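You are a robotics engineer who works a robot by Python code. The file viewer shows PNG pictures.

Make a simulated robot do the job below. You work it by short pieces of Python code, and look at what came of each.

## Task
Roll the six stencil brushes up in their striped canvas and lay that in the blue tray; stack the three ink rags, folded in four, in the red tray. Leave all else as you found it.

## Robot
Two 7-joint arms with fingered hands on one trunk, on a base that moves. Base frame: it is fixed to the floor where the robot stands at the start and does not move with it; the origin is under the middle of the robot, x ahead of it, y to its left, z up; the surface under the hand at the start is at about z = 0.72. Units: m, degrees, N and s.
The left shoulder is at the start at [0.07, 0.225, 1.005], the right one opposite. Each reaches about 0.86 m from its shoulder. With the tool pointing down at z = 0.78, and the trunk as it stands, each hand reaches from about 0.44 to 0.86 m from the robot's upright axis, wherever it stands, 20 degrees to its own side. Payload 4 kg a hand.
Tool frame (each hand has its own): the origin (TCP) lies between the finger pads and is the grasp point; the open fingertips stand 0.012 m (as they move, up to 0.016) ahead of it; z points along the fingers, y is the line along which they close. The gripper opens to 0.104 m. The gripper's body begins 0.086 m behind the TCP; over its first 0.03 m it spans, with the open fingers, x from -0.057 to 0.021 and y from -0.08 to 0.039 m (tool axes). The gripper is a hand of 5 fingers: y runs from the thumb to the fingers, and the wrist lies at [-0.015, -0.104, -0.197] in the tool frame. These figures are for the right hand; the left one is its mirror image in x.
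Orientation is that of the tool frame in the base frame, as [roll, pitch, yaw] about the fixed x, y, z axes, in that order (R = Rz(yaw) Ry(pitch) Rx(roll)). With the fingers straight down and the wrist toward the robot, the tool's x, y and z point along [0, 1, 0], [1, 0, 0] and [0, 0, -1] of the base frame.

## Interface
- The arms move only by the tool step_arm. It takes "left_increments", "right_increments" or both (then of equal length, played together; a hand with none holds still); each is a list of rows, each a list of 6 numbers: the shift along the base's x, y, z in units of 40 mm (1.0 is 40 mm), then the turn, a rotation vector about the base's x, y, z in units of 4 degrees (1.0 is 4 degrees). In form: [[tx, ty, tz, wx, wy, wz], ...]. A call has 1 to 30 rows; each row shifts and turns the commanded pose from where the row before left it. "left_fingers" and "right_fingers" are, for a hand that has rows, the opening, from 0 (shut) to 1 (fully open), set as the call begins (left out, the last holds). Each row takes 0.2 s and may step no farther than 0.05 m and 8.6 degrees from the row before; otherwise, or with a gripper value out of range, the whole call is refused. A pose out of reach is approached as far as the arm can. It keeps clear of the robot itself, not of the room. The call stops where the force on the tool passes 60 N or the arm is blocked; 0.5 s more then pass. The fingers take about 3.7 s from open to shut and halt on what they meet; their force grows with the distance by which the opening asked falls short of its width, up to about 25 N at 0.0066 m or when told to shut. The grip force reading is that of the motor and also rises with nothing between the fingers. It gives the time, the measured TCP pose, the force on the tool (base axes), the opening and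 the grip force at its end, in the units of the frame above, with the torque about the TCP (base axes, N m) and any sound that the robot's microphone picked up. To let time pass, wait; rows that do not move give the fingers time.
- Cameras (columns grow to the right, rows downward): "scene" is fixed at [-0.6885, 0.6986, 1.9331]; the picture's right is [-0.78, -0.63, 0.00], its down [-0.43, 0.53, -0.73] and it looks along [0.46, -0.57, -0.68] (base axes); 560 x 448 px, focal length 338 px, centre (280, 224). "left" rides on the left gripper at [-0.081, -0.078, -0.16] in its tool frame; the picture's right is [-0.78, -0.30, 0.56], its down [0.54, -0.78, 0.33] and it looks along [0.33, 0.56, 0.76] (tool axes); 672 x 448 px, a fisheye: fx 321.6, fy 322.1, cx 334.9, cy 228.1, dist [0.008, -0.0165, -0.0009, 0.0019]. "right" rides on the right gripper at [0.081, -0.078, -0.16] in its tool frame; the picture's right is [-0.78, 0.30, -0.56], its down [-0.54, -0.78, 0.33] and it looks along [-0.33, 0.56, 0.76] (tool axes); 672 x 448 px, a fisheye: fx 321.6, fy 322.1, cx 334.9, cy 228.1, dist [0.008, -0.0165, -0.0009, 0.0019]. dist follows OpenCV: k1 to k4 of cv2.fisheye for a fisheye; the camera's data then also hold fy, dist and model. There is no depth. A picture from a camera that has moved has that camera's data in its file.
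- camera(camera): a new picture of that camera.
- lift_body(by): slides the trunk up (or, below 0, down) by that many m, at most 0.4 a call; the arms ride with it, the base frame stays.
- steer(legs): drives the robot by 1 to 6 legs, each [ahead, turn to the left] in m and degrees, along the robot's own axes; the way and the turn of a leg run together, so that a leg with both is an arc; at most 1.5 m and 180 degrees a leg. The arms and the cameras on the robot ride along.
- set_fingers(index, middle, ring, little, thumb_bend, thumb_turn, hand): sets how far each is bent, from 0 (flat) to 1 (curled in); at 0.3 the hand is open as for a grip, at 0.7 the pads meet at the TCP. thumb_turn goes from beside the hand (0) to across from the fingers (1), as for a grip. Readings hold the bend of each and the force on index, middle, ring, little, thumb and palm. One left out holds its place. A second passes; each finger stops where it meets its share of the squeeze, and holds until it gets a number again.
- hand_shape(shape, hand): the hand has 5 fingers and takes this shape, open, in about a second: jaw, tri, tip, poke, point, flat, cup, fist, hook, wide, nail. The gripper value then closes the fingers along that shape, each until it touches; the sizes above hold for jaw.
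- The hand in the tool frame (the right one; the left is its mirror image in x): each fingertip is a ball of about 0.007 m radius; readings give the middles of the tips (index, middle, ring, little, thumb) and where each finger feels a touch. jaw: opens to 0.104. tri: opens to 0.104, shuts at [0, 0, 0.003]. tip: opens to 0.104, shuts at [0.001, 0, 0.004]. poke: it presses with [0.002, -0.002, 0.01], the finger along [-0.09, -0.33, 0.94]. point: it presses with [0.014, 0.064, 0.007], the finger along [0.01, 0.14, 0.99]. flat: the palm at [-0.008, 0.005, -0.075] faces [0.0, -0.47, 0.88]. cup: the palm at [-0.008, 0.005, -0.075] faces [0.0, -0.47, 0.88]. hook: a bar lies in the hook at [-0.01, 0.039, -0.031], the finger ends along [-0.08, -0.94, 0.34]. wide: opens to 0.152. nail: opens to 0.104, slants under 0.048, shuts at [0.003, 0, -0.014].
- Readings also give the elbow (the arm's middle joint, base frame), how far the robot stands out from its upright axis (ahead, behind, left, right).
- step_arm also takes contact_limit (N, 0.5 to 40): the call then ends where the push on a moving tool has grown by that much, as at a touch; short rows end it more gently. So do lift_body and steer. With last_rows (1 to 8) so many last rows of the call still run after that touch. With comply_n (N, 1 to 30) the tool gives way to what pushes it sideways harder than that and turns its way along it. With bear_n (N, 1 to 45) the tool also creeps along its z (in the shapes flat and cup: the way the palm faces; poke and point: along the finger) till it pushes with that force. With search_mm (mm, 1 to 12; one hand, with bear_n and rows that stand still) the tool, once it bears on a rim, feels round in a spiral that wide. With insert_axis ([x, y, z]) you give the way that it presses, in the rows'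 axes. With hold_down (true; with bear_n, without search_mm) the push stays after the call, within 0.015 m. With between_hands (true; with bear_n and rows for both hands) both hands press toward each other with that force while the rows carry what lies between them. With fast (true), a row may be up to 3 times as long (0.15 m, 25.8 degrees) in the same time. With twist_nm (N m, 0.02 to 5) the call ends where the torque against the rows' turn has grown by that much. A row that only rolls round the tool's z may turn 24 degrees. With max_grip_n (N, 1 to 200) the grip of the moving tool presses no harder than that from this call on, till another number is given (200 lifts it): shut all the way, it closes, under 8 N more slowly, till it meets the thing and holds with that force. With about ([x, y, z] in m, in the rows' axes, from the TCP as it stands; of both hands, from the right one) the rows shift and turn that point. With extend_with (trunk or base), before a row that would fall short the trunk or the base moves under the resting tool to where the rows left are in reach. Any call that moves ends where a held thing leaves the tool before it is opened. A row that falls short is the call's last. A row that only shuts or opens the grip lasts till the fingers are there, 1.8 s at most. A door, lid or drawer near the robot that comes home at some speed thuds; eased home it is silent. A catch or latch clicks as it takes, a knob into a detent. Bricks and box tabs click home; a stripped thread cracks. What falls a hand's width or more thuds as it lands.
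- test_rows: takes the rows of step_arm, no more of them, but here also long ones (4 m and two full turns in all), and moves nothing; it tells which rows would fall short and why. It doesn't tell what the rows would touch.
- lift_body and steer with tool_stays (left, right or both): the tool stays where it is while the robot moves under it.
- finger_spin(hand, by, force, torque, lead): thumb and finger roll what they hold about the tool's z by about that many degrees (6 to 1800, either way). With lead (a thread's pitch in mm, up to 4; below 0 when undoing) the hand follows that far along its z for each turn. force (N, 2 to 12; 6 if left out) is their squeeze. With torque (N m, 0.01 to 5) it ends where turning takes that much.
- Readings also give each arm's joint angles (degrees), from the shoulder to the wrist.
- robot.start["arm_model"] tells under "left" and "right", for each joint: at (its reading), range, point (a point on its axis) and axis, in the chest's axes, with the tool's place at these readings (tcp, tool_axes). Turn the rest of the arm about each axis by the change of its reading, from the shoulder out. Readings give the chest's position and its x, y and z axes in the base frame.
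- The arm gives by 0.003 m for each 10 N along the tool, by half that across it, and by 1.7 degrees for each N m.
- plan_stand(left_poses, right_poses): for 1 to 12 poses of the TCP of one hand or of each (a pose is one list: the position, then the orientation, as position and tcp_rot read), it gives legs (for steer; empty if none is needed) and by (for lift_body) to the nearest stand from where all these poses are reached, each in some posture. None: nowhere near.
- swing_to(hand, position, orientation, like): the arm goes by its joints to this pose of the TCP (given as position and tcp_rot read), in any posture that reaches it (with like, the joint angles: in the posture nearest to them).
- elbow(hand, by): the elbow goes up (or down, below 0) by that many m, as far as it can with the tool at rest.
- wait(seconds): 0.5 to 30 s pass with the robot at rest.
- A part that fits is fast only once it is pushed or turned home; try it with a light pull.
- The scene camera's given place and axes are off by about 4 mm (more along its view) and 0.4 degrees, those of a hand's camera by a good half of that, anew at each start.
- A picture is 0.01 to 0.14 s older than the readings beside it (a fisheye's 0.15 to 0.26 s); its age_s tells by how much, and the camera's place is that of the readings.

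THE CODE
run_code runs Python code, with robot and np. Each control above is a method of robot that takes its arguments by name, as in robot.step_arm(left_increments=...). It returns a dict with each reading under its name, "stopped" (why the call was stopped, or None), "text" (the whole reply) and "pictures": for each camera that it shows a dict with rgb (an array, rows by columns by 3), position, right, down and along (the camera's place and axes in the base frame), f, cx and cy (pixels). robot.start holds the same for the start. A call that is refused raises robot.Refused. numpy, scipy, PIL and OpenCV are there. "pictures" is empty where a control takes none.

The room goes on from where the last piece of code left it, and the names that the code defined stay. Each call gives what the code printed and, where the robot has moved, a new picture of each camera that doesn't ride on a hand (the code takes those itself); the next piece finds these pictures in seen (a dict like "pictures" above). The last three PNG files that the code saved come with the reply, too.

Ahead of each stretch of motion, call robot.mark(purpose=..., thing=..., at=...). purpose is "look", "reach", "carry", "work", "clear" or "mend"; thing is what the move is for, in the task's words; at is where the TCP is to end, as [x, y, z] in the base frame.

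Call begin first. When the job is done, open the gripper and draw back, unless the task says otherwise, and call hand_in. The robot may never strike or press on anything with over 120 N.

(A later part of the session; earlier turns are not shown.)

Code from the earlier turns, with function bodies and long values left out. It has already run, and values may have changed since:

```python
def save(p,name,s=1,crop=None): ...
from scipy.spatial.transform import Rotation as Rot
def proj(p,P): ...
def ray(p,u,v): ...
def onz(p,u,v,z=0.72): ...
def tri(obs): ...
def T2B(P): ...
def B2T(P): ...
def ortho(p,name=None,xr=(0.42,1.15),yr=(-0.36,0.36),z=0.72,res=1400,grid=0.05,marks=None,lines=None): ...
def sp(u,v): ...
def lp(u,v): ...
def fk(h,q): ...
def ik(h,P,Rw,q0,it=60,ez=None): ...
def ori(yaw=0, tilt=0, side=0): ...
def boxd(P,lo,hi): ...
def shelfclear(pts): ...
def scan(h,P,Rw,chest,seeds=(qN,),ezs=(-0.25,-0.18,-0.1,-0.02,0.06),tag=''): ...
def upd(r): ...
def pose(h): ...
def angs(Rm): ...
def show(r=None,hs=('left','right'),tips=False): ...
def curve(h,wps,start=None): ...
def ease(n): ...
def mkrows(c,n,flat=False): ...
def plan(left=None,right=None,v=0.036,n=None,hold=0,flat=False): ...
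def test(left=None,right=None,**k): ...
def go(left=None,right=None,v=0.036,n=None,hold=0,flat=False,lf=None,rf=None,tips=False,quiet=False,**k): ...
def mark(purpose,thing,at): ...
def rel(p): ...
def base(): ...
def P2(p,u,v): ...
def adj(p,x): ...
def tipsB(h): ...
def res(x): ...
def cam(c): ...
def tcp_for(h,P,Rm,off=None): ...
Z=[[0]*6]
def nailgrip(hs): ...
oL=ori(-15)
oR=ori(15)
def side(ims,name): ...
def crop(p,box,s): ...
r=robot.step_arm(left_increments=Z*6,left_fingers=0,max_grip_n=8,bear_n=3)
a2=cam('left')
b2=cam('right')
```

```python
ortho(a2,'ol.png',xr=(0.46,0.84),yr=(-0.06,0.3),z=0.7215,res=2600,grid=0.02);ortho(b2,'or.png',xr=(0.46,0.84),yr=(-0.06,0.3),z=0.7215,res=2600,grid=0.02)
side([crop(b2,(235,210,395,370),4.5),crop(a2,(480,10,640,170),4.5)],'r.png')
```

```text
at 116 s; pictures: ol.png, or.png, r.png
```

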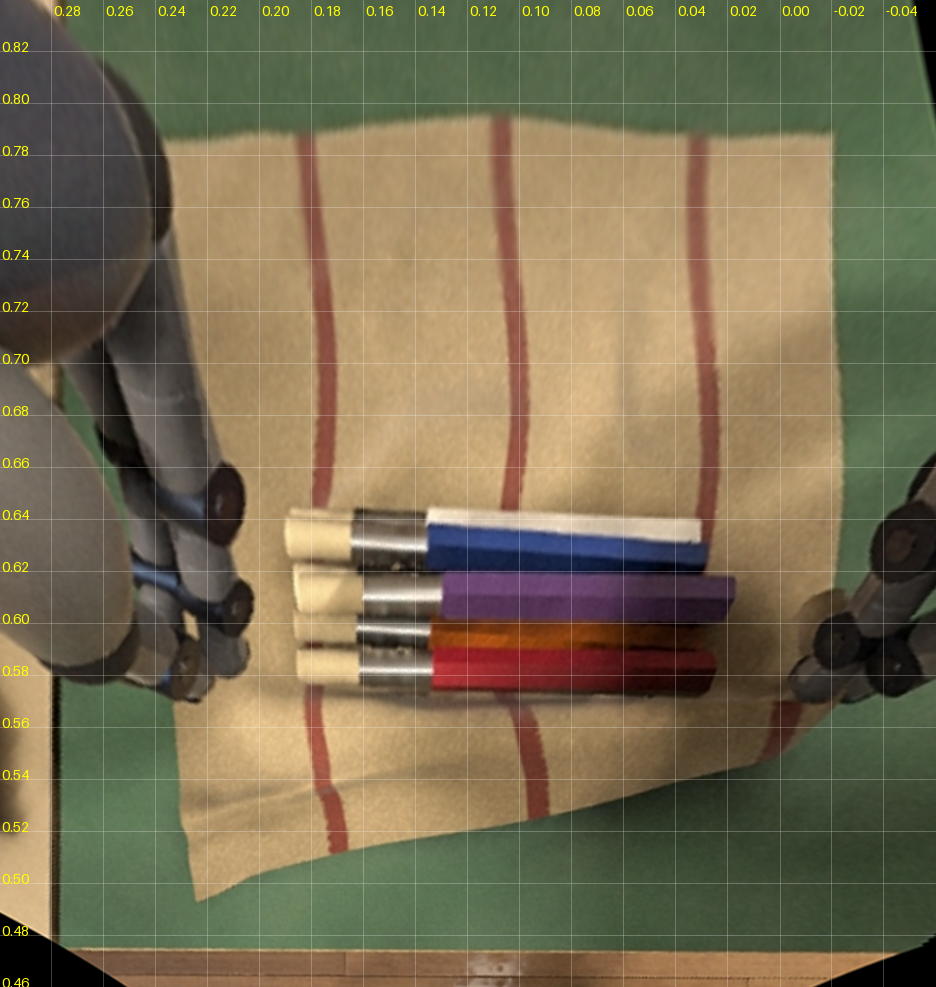

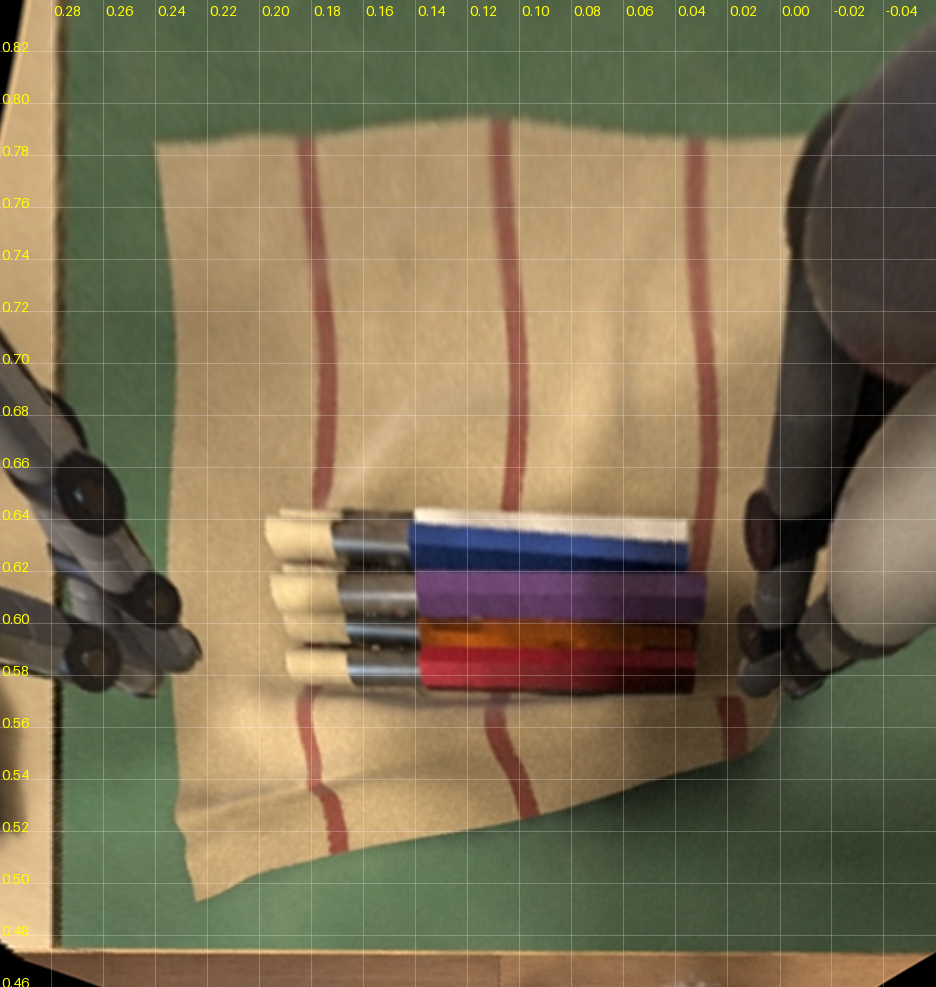

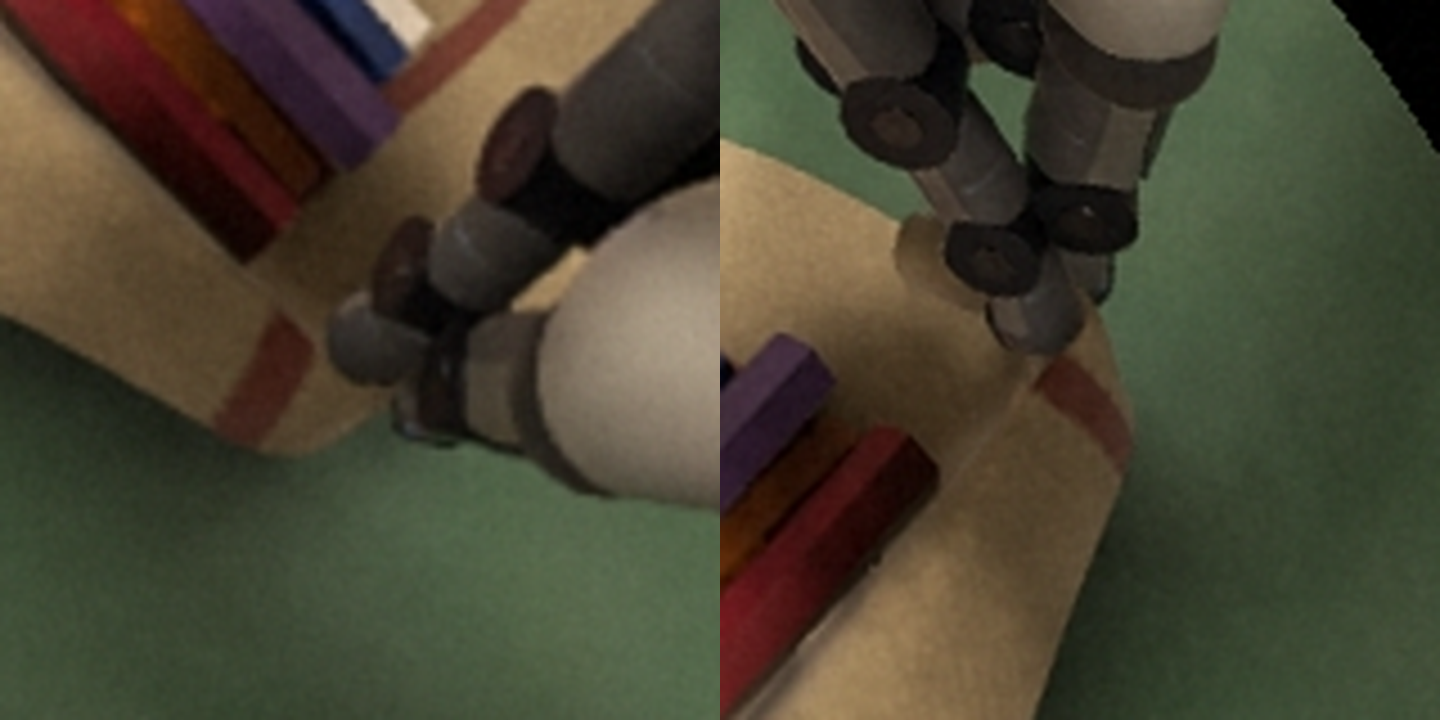

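```python
mark('mend','near edge of the striped canvas',[0.526,0.209,0.731])
go([([0.535,0.209,0.755],oL),([0.526,0.209,0.74],oL)],n=7,lf=0.32)
pl_,_=pose('left')
go([([0.526,0.209,0.7305],oL)],n=3,hold=1,tips=True)
a2=cam('left');b2=cam('right')
side([crop(a2,(270,210,430,370),4.5),crop(b2,(30,60,190,220),4.5)],'l.png')
```

```text
left [0.5255 0.2089 0.7391] [-15.   -0.2  -0.4] F [5.8, 3.0, -2.6] w 0.0324 gf 0.1 [0.0, 0.1, 0.0, 0.0, 0.0, 0.0] q [ 34  61 -67 137  21 -70  63] elb [0.31 0.54 0.95]
t 117.6
left [0.526  0.2089 0.7323] [-15.    0.3  -0.1] F [5.0, 1.8, -1.6] w 0.0326 gf 0.1 [0.0, 0.0, 0.0, 0.0, 0.0, 0.1] q [ 33  61 -68 136  19 -69  63] elb [0.31 0.54 0.95]
   tips [[-0.0092, 0.0237, 0.0045], [0.0095, 0.0232, 0.0048], [0.0253, -0.0064, -0.0568], [0.0366, -0.0092, -0.0625], [-0.0003, -0.0249, 0.0027]] [0.57, 0.57, 0.95, 0.96, 0.57, 1.0]
t 118.4
at 118 s; pictures: scene, l.png
```

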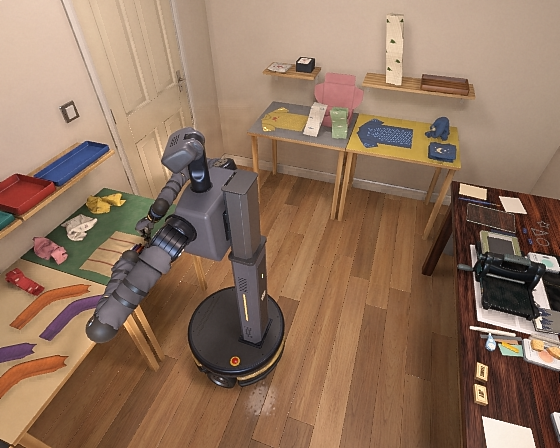

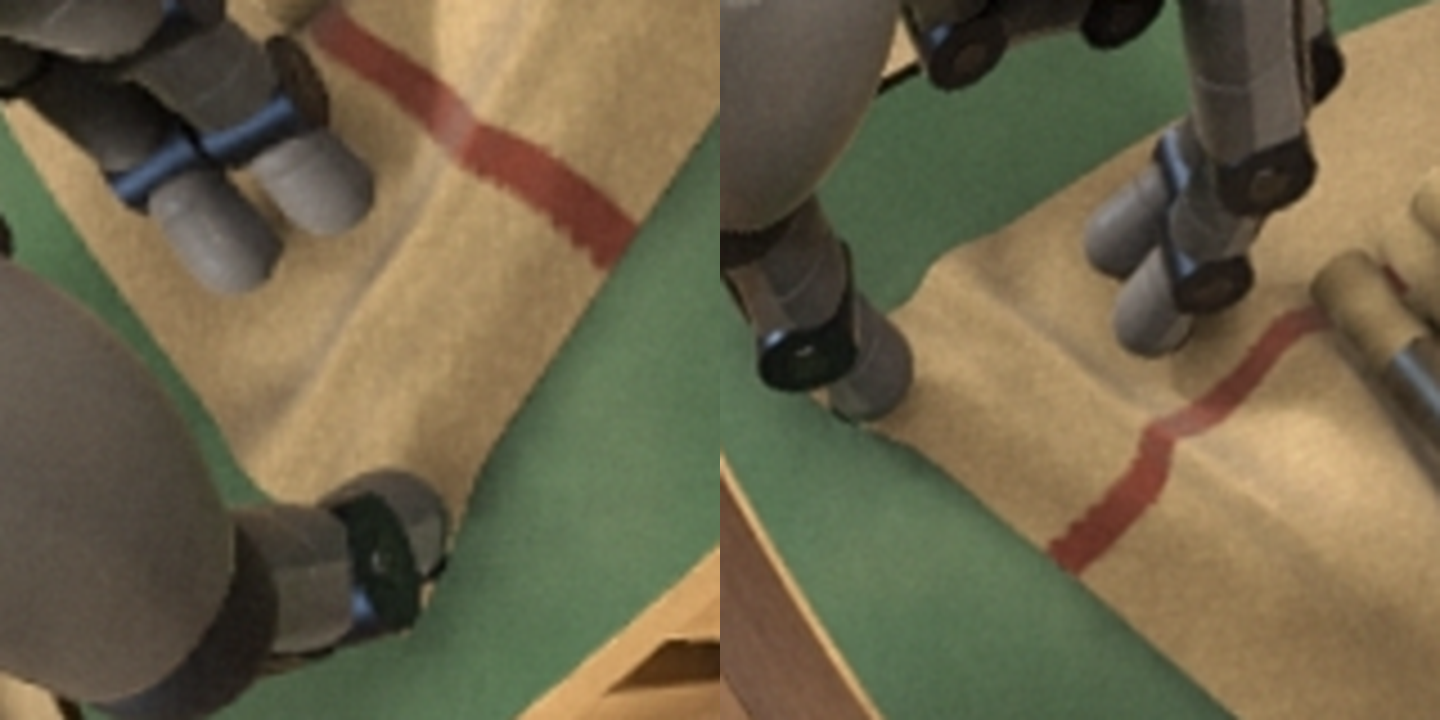

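```python
r=robot.step_arm(left_increments=[[0,0,-0.0022/0.04,0,0,0]]+Z);show(r,['left'])
r=robot.step_arm(left_increments=Z*3,left_fingers=0,max_grip_n=12);show(r,['left'],tips=True)
a2=cam('left');b2=cam('right')
side([crop(a2,(270,210,430,370),4.5),crop(b2,(30,60,190,220),4.5)],'l.png')
```

```text
left [0.5265 0.2085 0.7321] [-15.1   0.2   0.2] F [3.5, 2.2, 3.8] w 0.0331 gf 0.1 [0.1, 0.1, 0.1, 0.1, 0.9, 0.1] q [ 33  60 -68 136  19 -69  63] elb [0.31 0.54 0.95]
t 119.0
left [0.5252 0.2079 0.733 ] [-15.1  -0.    0.2] F [2.7, 1.0, 6.2] w 0.0047 gf 0.1 [0.0, 0.0, 0.0, 0.1, 5.2, 0.0] q [ 33  60 -68 136  19 -70  62] elb [0.31 0.54 0.95]
   tips [[-0.0089, 0.0087, 0.0042], [0.0085, 0.0086, 0.0036], [0.0253, -0.0064, -0.0568], [0.0366, -0.0092, -0.0625], [0.0011, -0.0174, 0.0041]] [0.67, 0.68, 0.95, 0.96, 0.66, 1.0]
t 120.1
at 121 s; pictures: scene, l.png
```

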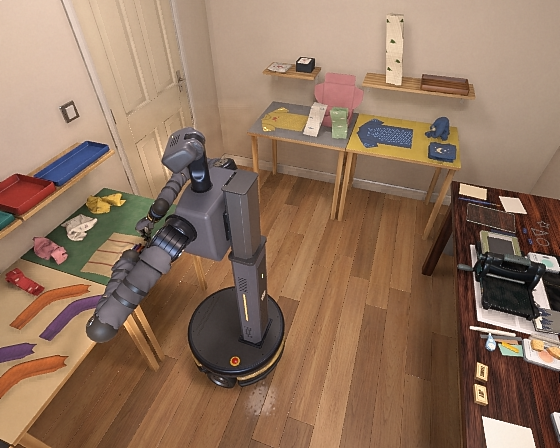

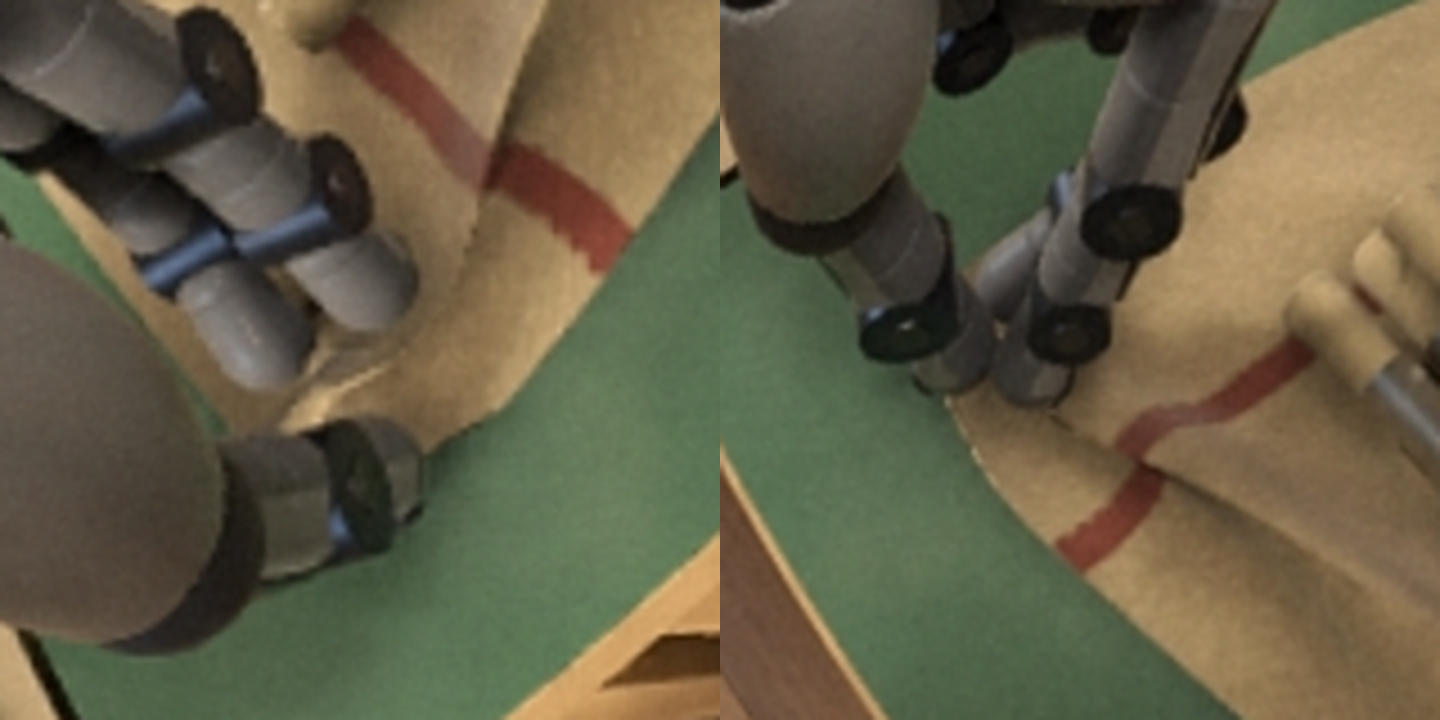

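```python
r=robot.step_arm(left_increments=Z*2);show(r,['left'],tips=True)
a2=cam('left');b2=cam('right')
side([crop(a2,(290,240,400,350),6.5),crop(b2,(50,90,160,200),6.5)],'l.png')
```

```text
left [0.5267 0.208  0.7323] [-15.1   0.2   0.3] F [4.5, 2.1, 3.3] w 0.0 gf 11.7 [0.1, 0.0, 0.0, 0.0, 0.1, 0.0] q [ 33  60 -68 136  19 -69  62] elb [0.31 0.54 0.95]
   tips [[-0.0078, 0.0015, 0.0047], [0.0077, 0.0012, 0.0037], [0.0257, -0.005, -0.0659], [0.0366, -0.0052, -0.0701], [-0.0015, -0.0061, 0.0037]] [0.7, 0.71, 1.0, 1.0, 0.7, 1.0]
t 122.1
at 122 s; pictures: scene, l.png
```

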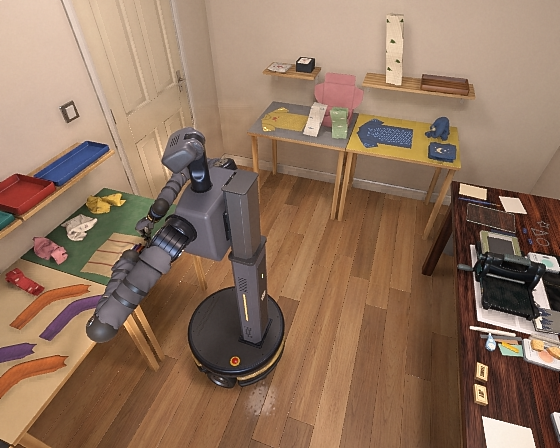

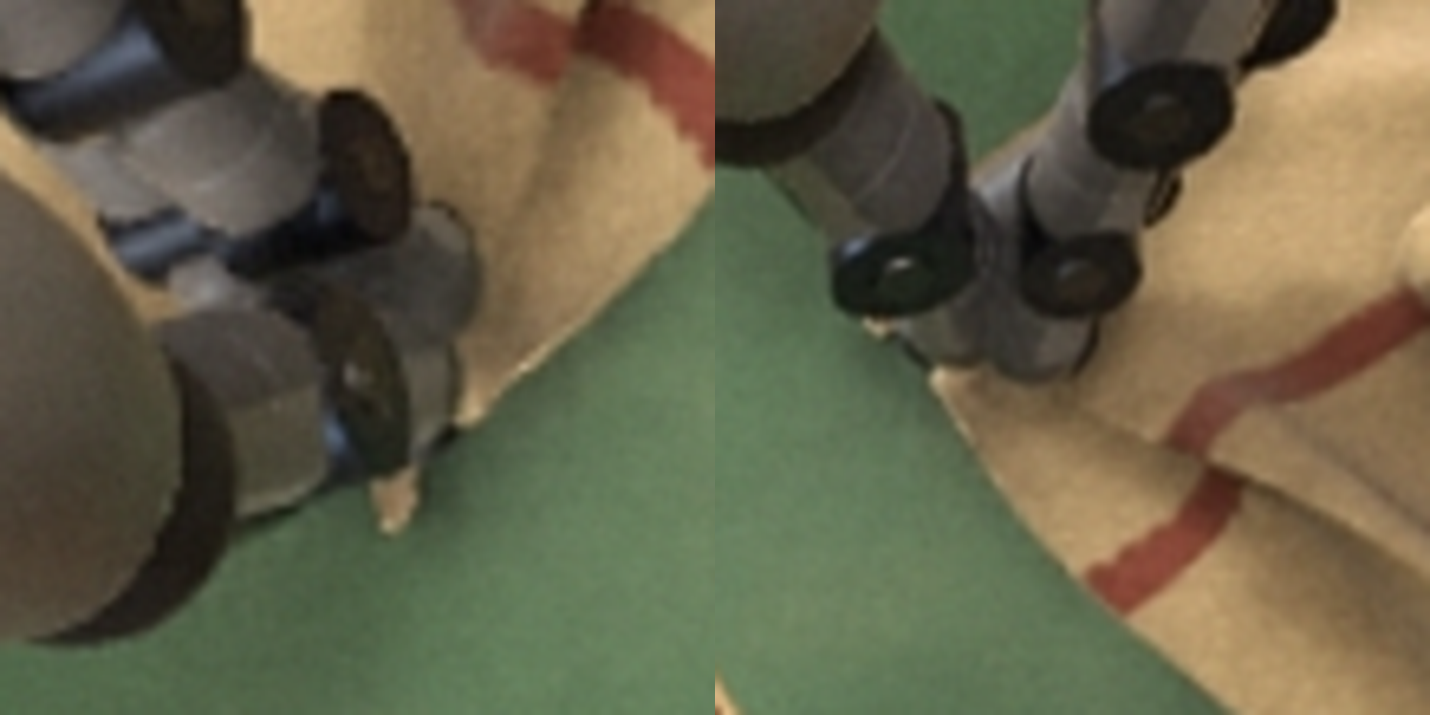

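```python
mark('work','striped canvas',[0.545,0.209,0.76])
go([([0.529,0.208,0.745],oL),([0.542,0.209,0.763],oL)],v=0.012)
a2=cam('left');b2=cam('right');save(a2,'l.png',2);save(b2,'r.png',2)
```

```text
left [0.5414 0.2098 0.7599] [-15.1  -0.    0.3] F [3.8, 1.7, -4.2] w 0.0 gf 11.9 [0.1, 0.0, 0.0, 0.0, 0.0, 0.1] q [ 38  61 -66 137  26 -72  61] elb [0.33 0.54 0.96]
t 123.2
at 123 s; pictures: scene, l.png, r.png
```

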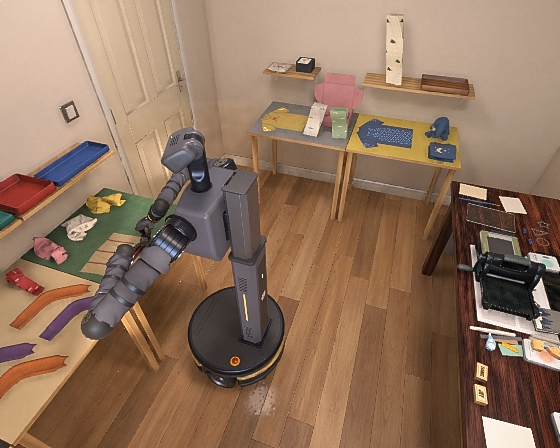

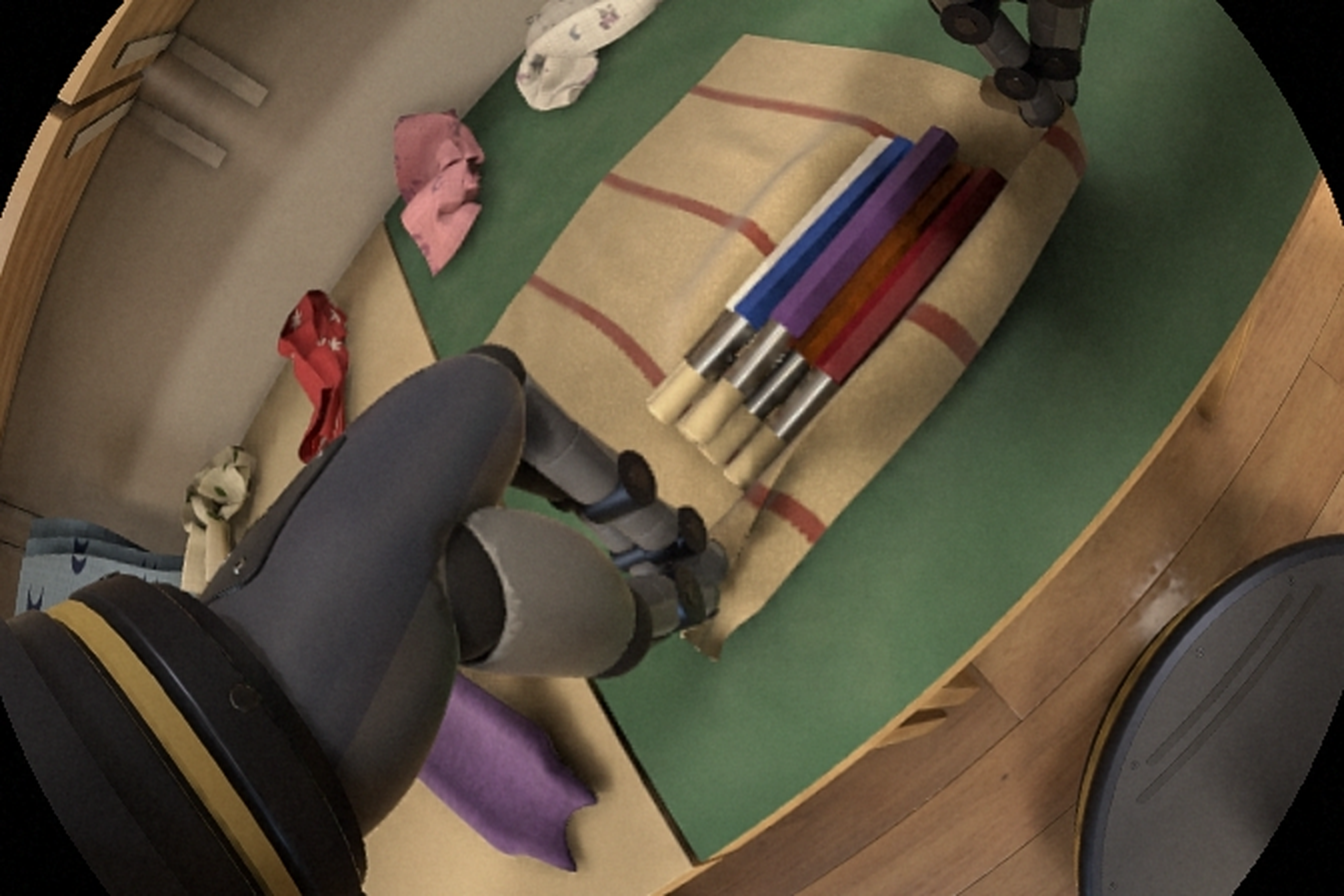

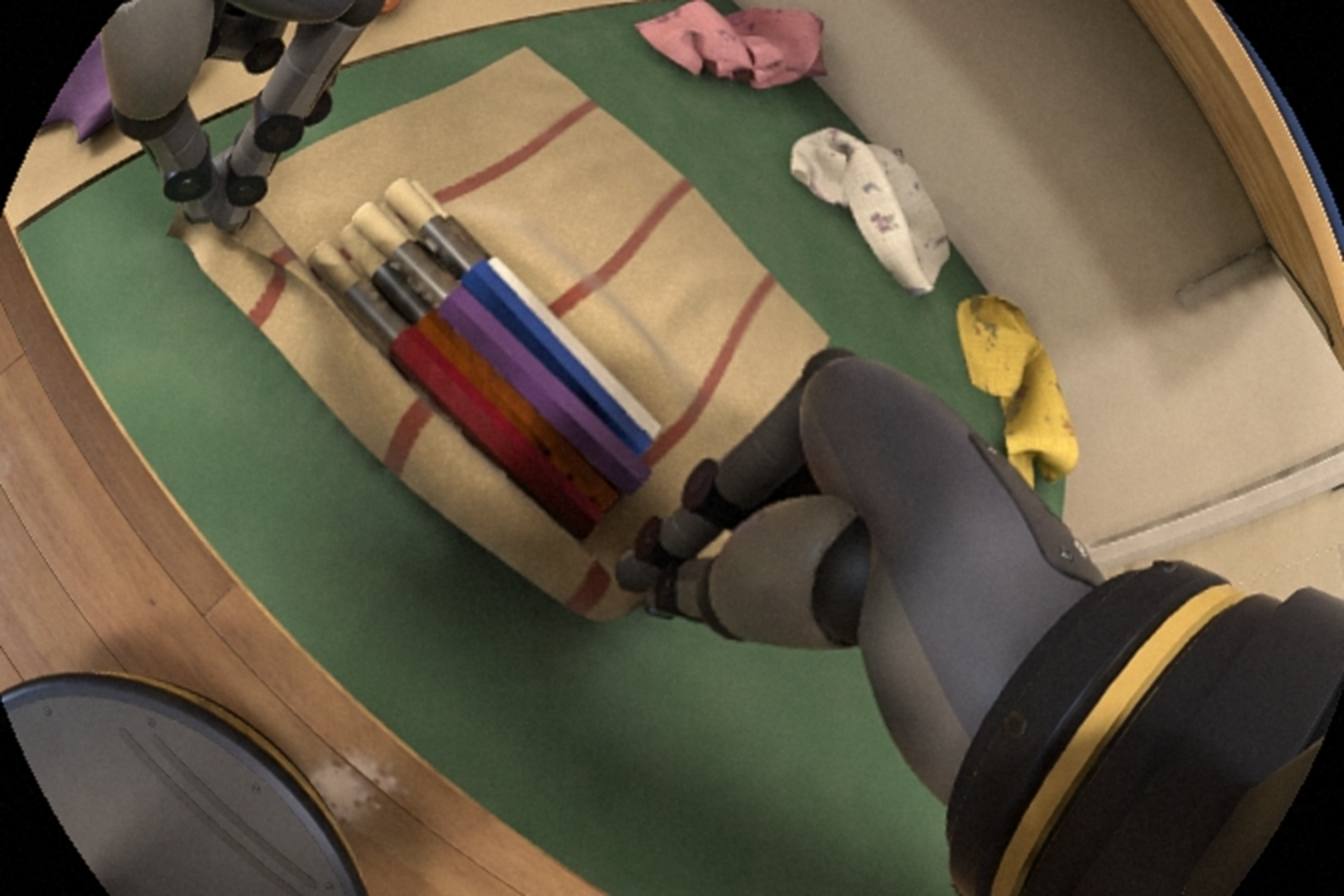

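```python
def orw(yaw,tilt):  # yaw the hand first, then roll it about the table's cross axis
    return Rot.from_euler('y',-tilt,degrees=True).as_matrix()@ori(yaw)
pL=[([0.565,0.209,0.782],orw(-15,-10)),([0.598,0.209,0.785],orw(-15,-24))]
pR=[([0.572,0.014,0.781],orw(15,-10)),([0.597,0.013,0.783],orw(15,-24))]
r=test(pL,pR,v=0.018)
if 'every row is in reach' in r['text']:
    go(pL,pR,v=0.018)
a2=cam('left');b2=cam('right');save(a2,'l.png',2);save(b2,'r.png',2)
```

```text
9 rows: every row is in reach
left [0.5985 0.2089 0.785 ] [-15.9 -23.4  -6.6] F [1.6, 3.4, -4.1] w 0.0 gf 11.9 [0.0, 0.0, 0.0, 0.1, 0.0, 0.2] q [ 54  49 -62 112  64 -84  43] elb [0.4  0.5  0.97]
right [0.597  0.0132 0.783 ] [ 16.3 -23.3   6.4] F [-1.4, -0.2, 0.1] w 0.0 gf 7.1 [0.1, 0.0, 0.0, 0.1, 0.1, 0.0] q [  75   27  -88  104 -114   77 -116] elb [ 0.5  -0.32  1.02]
t 125.5
at 126 s; pictures: scene, l.png, r.png
```

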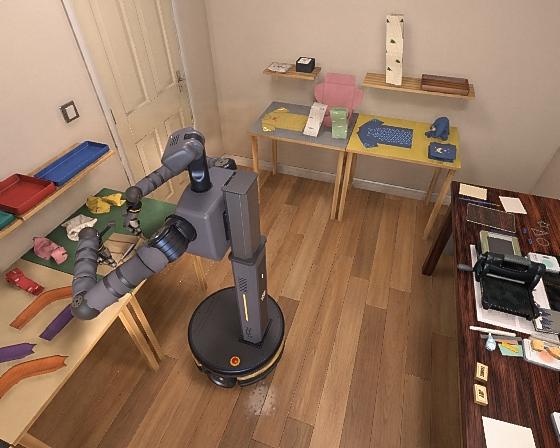

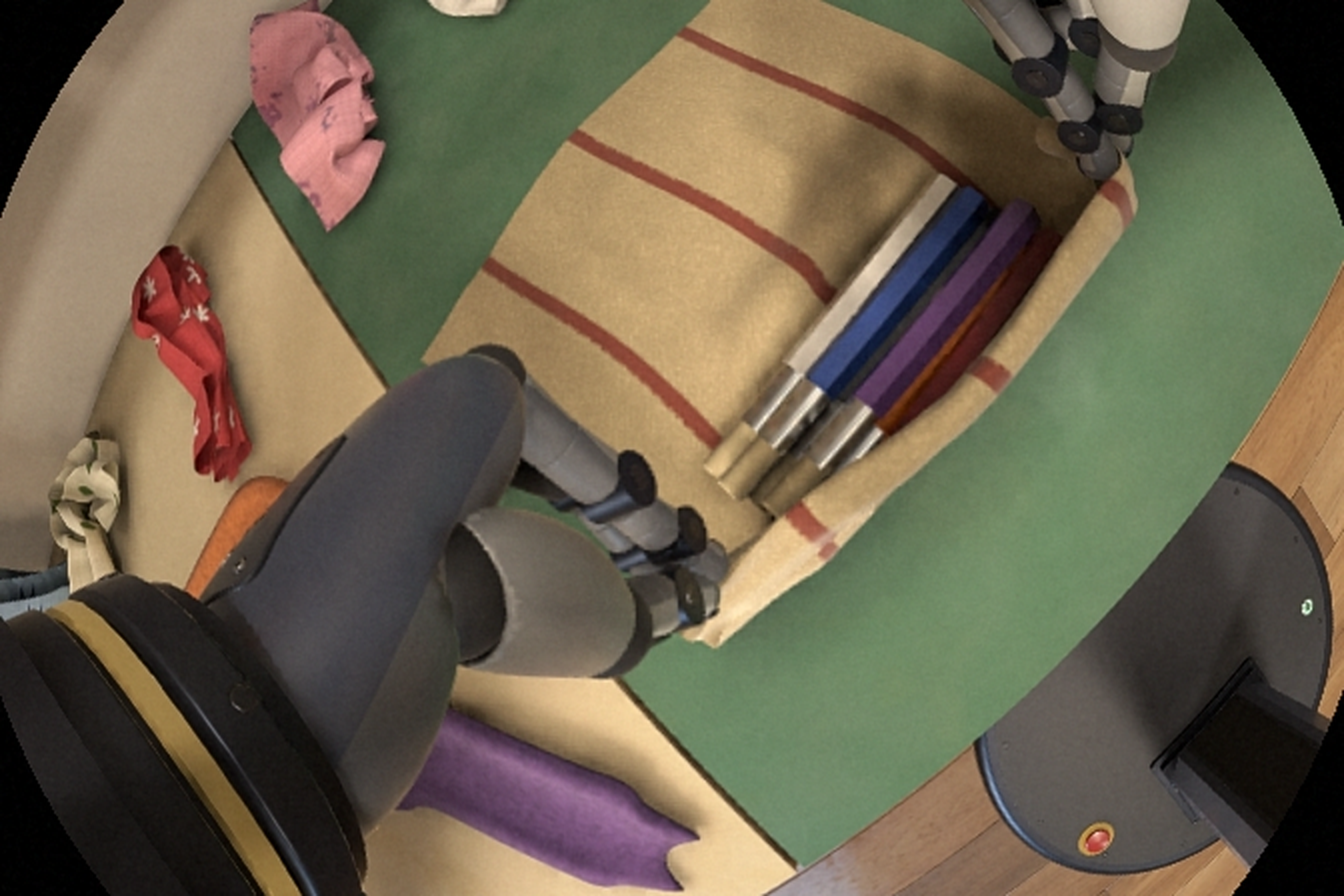

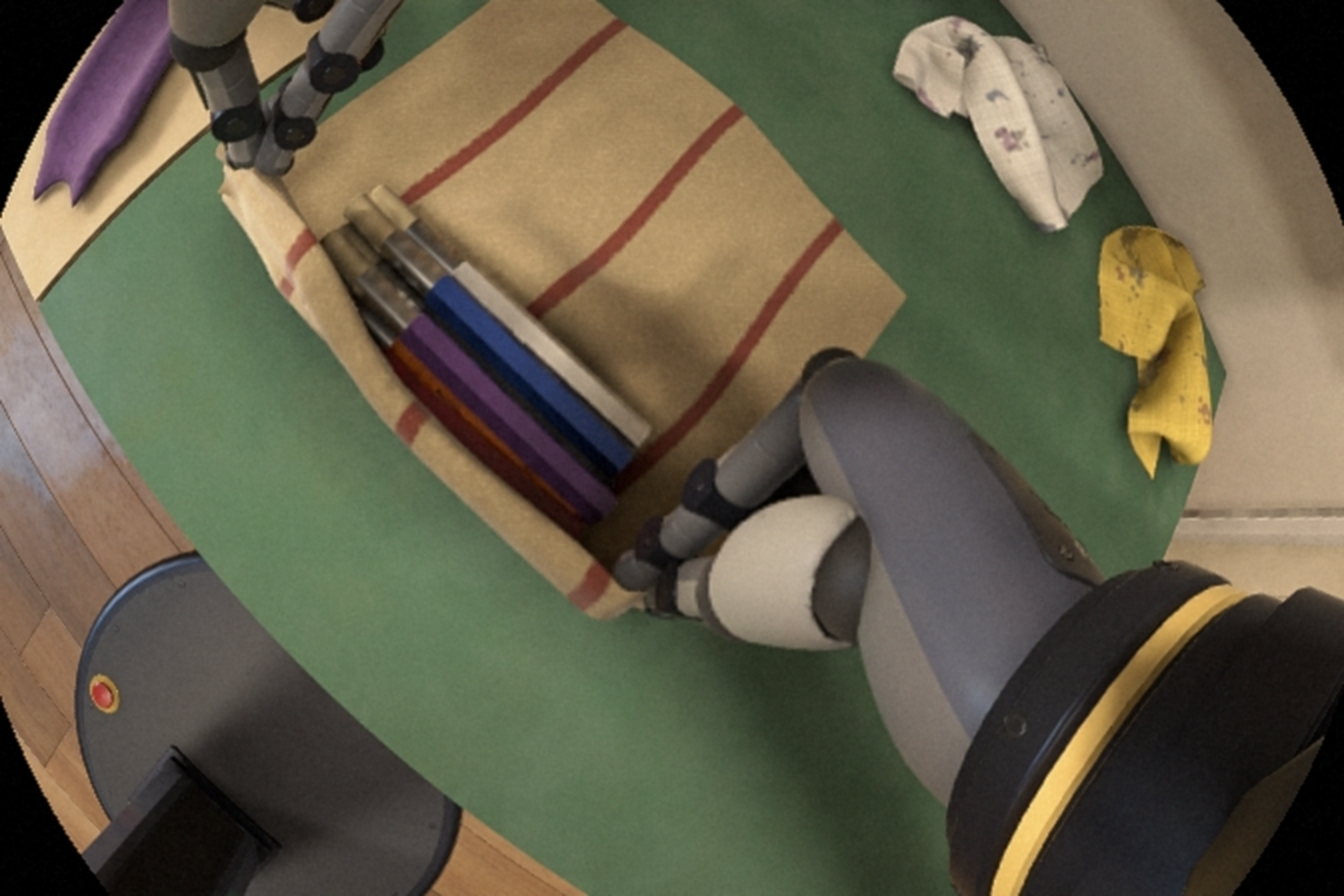

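```python
def T(*pairs):
    for k,ua,va,ub,vb in pairs:
        X,e=tri([P2(a2,ua,va),P2(b2,ub,vb)]);print(k,np.round(B2T(X),4),e[0])
T(('far s1',680,33,840,225),('far s2',573,135,738,110),('far s3',484,264,621,22),
('apex s2',978,365,423,410),('edge s2',1003,387,403,437),('apex s1',1106,187,600,568),('edge s1',1127,222,579,606),('apex s3',793,510,310,236),('edge s3',820,538,293,263),
('white end',950,182,643,435),('white tip',712,470,382,190),('purple end',1025,208,608,510),('blue end',975,195,625,465),('blue tip',730,492,355,205))
ortho(a2,'ol.png',xr=(0.5,0.84),yr=(-0.06,0.3),z=0.7215,res=2600,grid=0.02);ortho(b2,'or.png',xr=(0.5,0.84),yr=(-0.06,0.3),z=0.7215,res=2600,grid=0.02)
```

```text
far s1 [0.7946 0.044  0.7135] [-0.3 -0.2]
far s2 [0.7897 0.1221 0.7205] [-0.1 -0.1]
far s3 [0.78   0.1984 0.7171] [-0.1 -0.1]
apex s2 [0.5803 0.1001 0.7728] [-0.6 -0.6]
edge s2 [0.57   0.0987 0.7698] [-0.5 -0.6]
apex s1 [0.5851 0.0284 0.7852] [-0.4 -0.4]
edge s1 [0.5725 0.0198 0.7644] [-0.2 -0.1]
apex s3 [0.5903 0.1714 0.7705] [-0.2 -0.2]
edge s3 [0.5795 0.1723 0.7614] [-1.2 -1.5]
white end [0.6352 0.041  0.735 ] [-1.1 -1.2]
white tip [0.6269 0.1873 0.728 ] [-1.1 -1.3]
purple end [0.6054 0.0309 0.7392] [-0.3 -0.3]
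blue end [0.6239 0.0371 0.7316] [0. 0.]
blue tip [0.6145 0.1875 0.7326] [-0.5 -0.6]
at 126 s; pictures: ol.png, or.png
```

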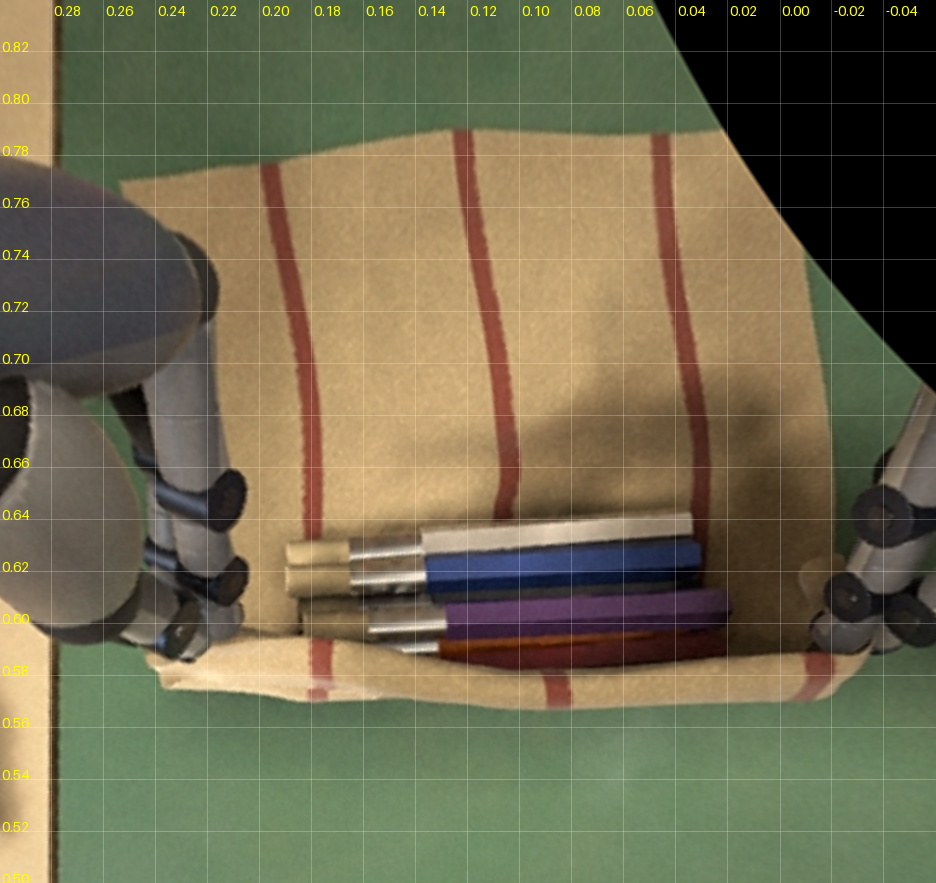

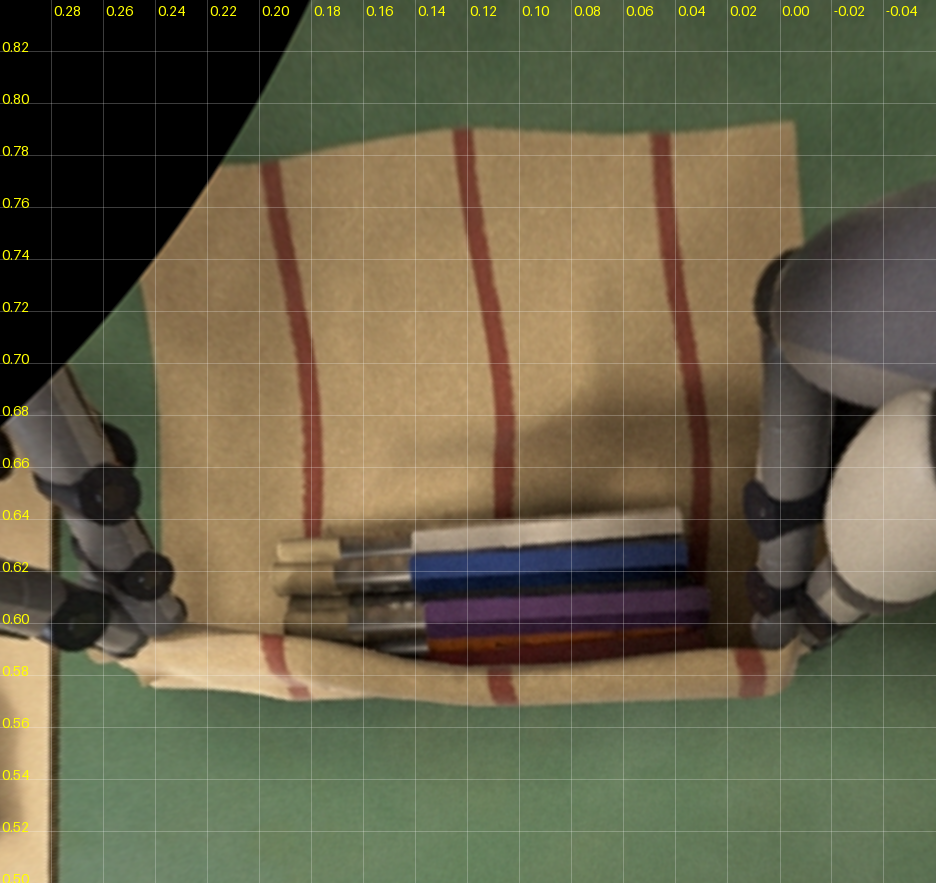

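```python
pL=[([0.622,0.213,0.788],orw(-15,-33)),([0.648,0.214,0.772],orw(-15,-42)),([0.660,0.214,0.754],orw(-15,-46))]
pR=[([0.624,0.015,0.787],orw(15,-33)),([0.652,0.016,0.772],orw(15,-42)),([0.664,0.016,0.754],orw(15,-46))]
r=test(pL,pR,v=0.018)
if 'every row is in reach' in r['text']:
    go(pL,pR,v=0.018)
a2=cam('left');b2=cam('right');save(a2,'l.png',2);save(b2,'r.png',2)
```

```text
8 rows: every row is in reach
left [0.6599 0.2141 0.7536] [-21.2 -44.  -15.1] F [0.7, 2.2, -2.6] w 0.0 gf 11.7 [0.1, 0.0, 0.0, 0.0, 0.0, 0.0] q [ 61  31 -64  71  77 -94  24] elb [0.47 0.42 0.96]
right [0.6636 0.0158 0.7536] [ 21.2 -43.7  15.2] F [-1.9, -0.8, 1.0] w 0.0 gf 6.6 [0.0, 0.1, 0.0, 0.0, 0.0, 0.0] q [  73   12  -84   60  -92   83 -145] elb [ 0.52 -0.24  1.  ]
t 127.7
at 129 s; pictures: scene, l.png, r.png
```

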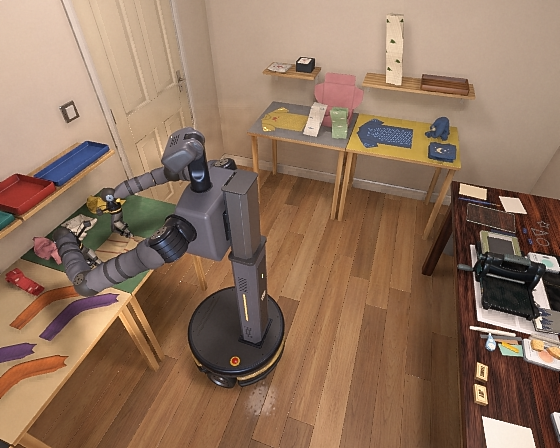

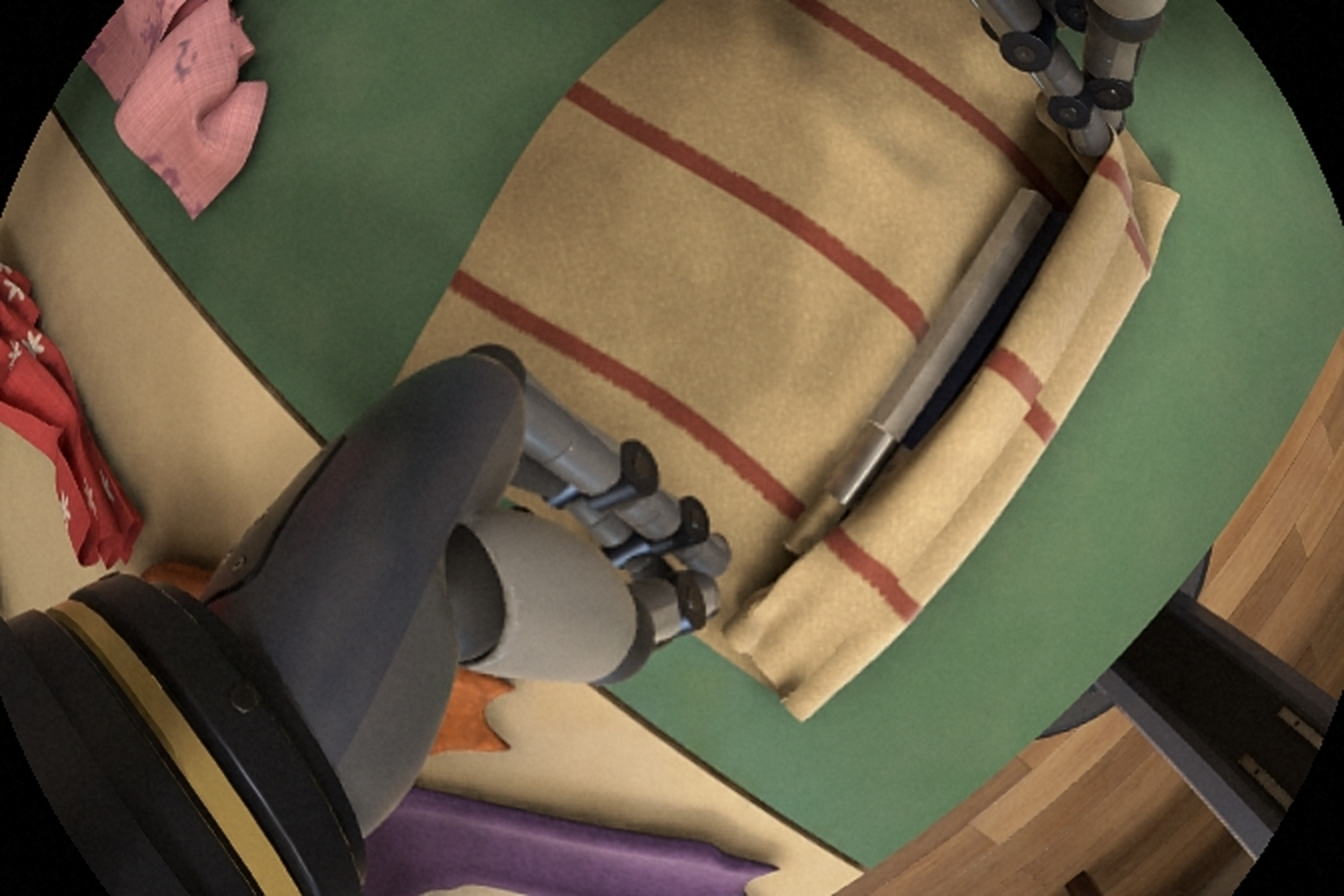

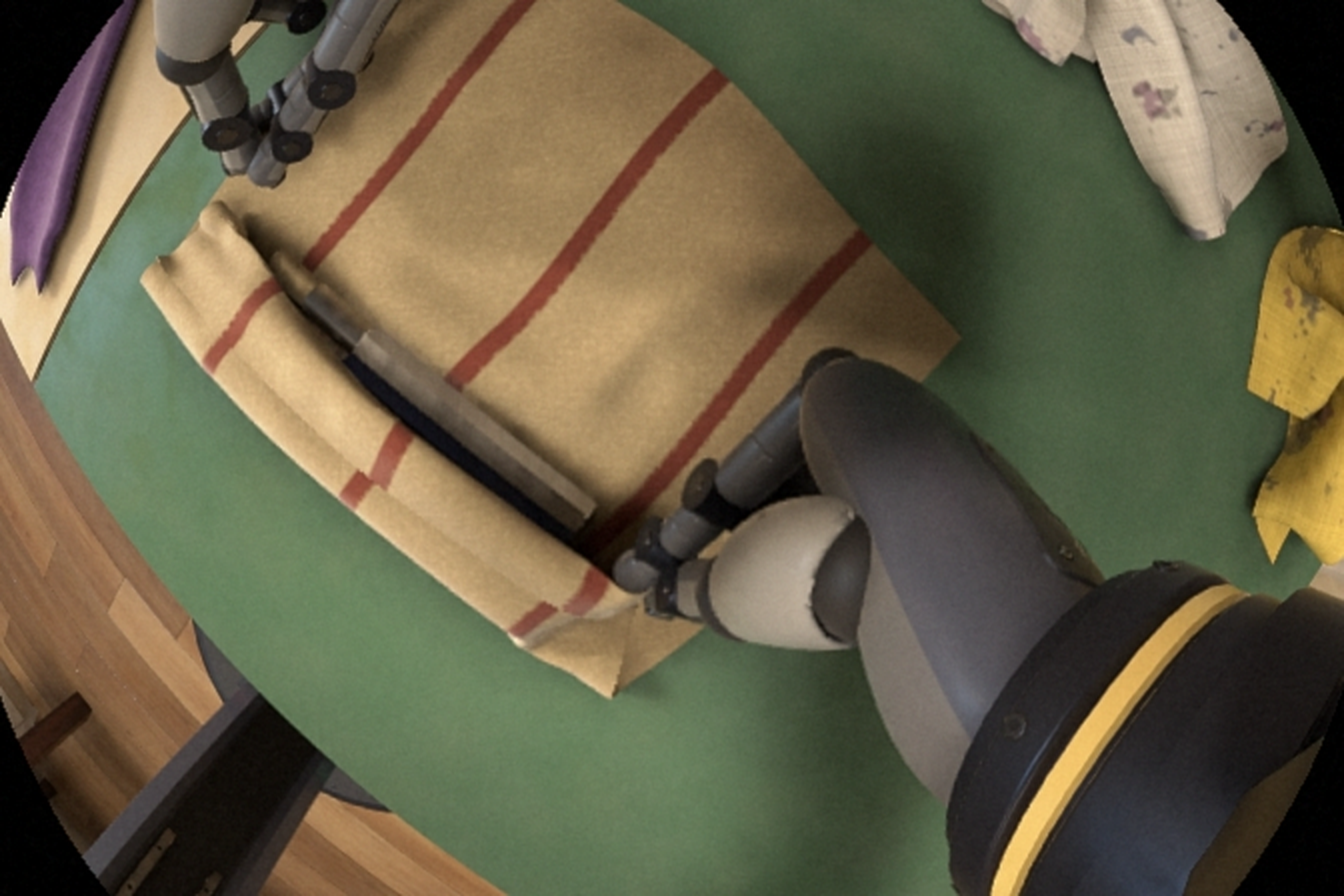

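```python
r=robot.step_arm(right_increments=Z*1,right_fingers=0.2);show(r,['right'],tips=True)
a2=cam('left');b2=cam('right');save(a2,'l.png',2);save(b2,'r.png',2)
ortho(a2,'ol.png',xr=(0.56,0.86),yr=(-0.06,0.3),z=0.745,res=2800,grid=0.02)
```

```text
right [0.6639 0.0157 0.7536] [ 21.2 -43.7  15.2] F [-0.7, -1.0, 1.0] w 0.0221 gf 0.0 [0.0, 0.0, 0.0, 0.0, 0.0, 0.0] q [  73   12  -84   60  -92   83 -145] elb [ 0.52 -0.24  1.  ]
   tips [[0.0, 0.0182, 0.0039], [-0.0096, -0.0044, -0.0479], [-0.0252, -0.0071, -0.0553], [-0.0377, -0.0082, -0.0624], [0.0006, -0.0195, 0.0028]] [0.61, 0.93, 0.95, 0.96, 0.61, 1.0]
t 132.0
at 132 s; pictures: scene, l.png, r.png, ol.png
```

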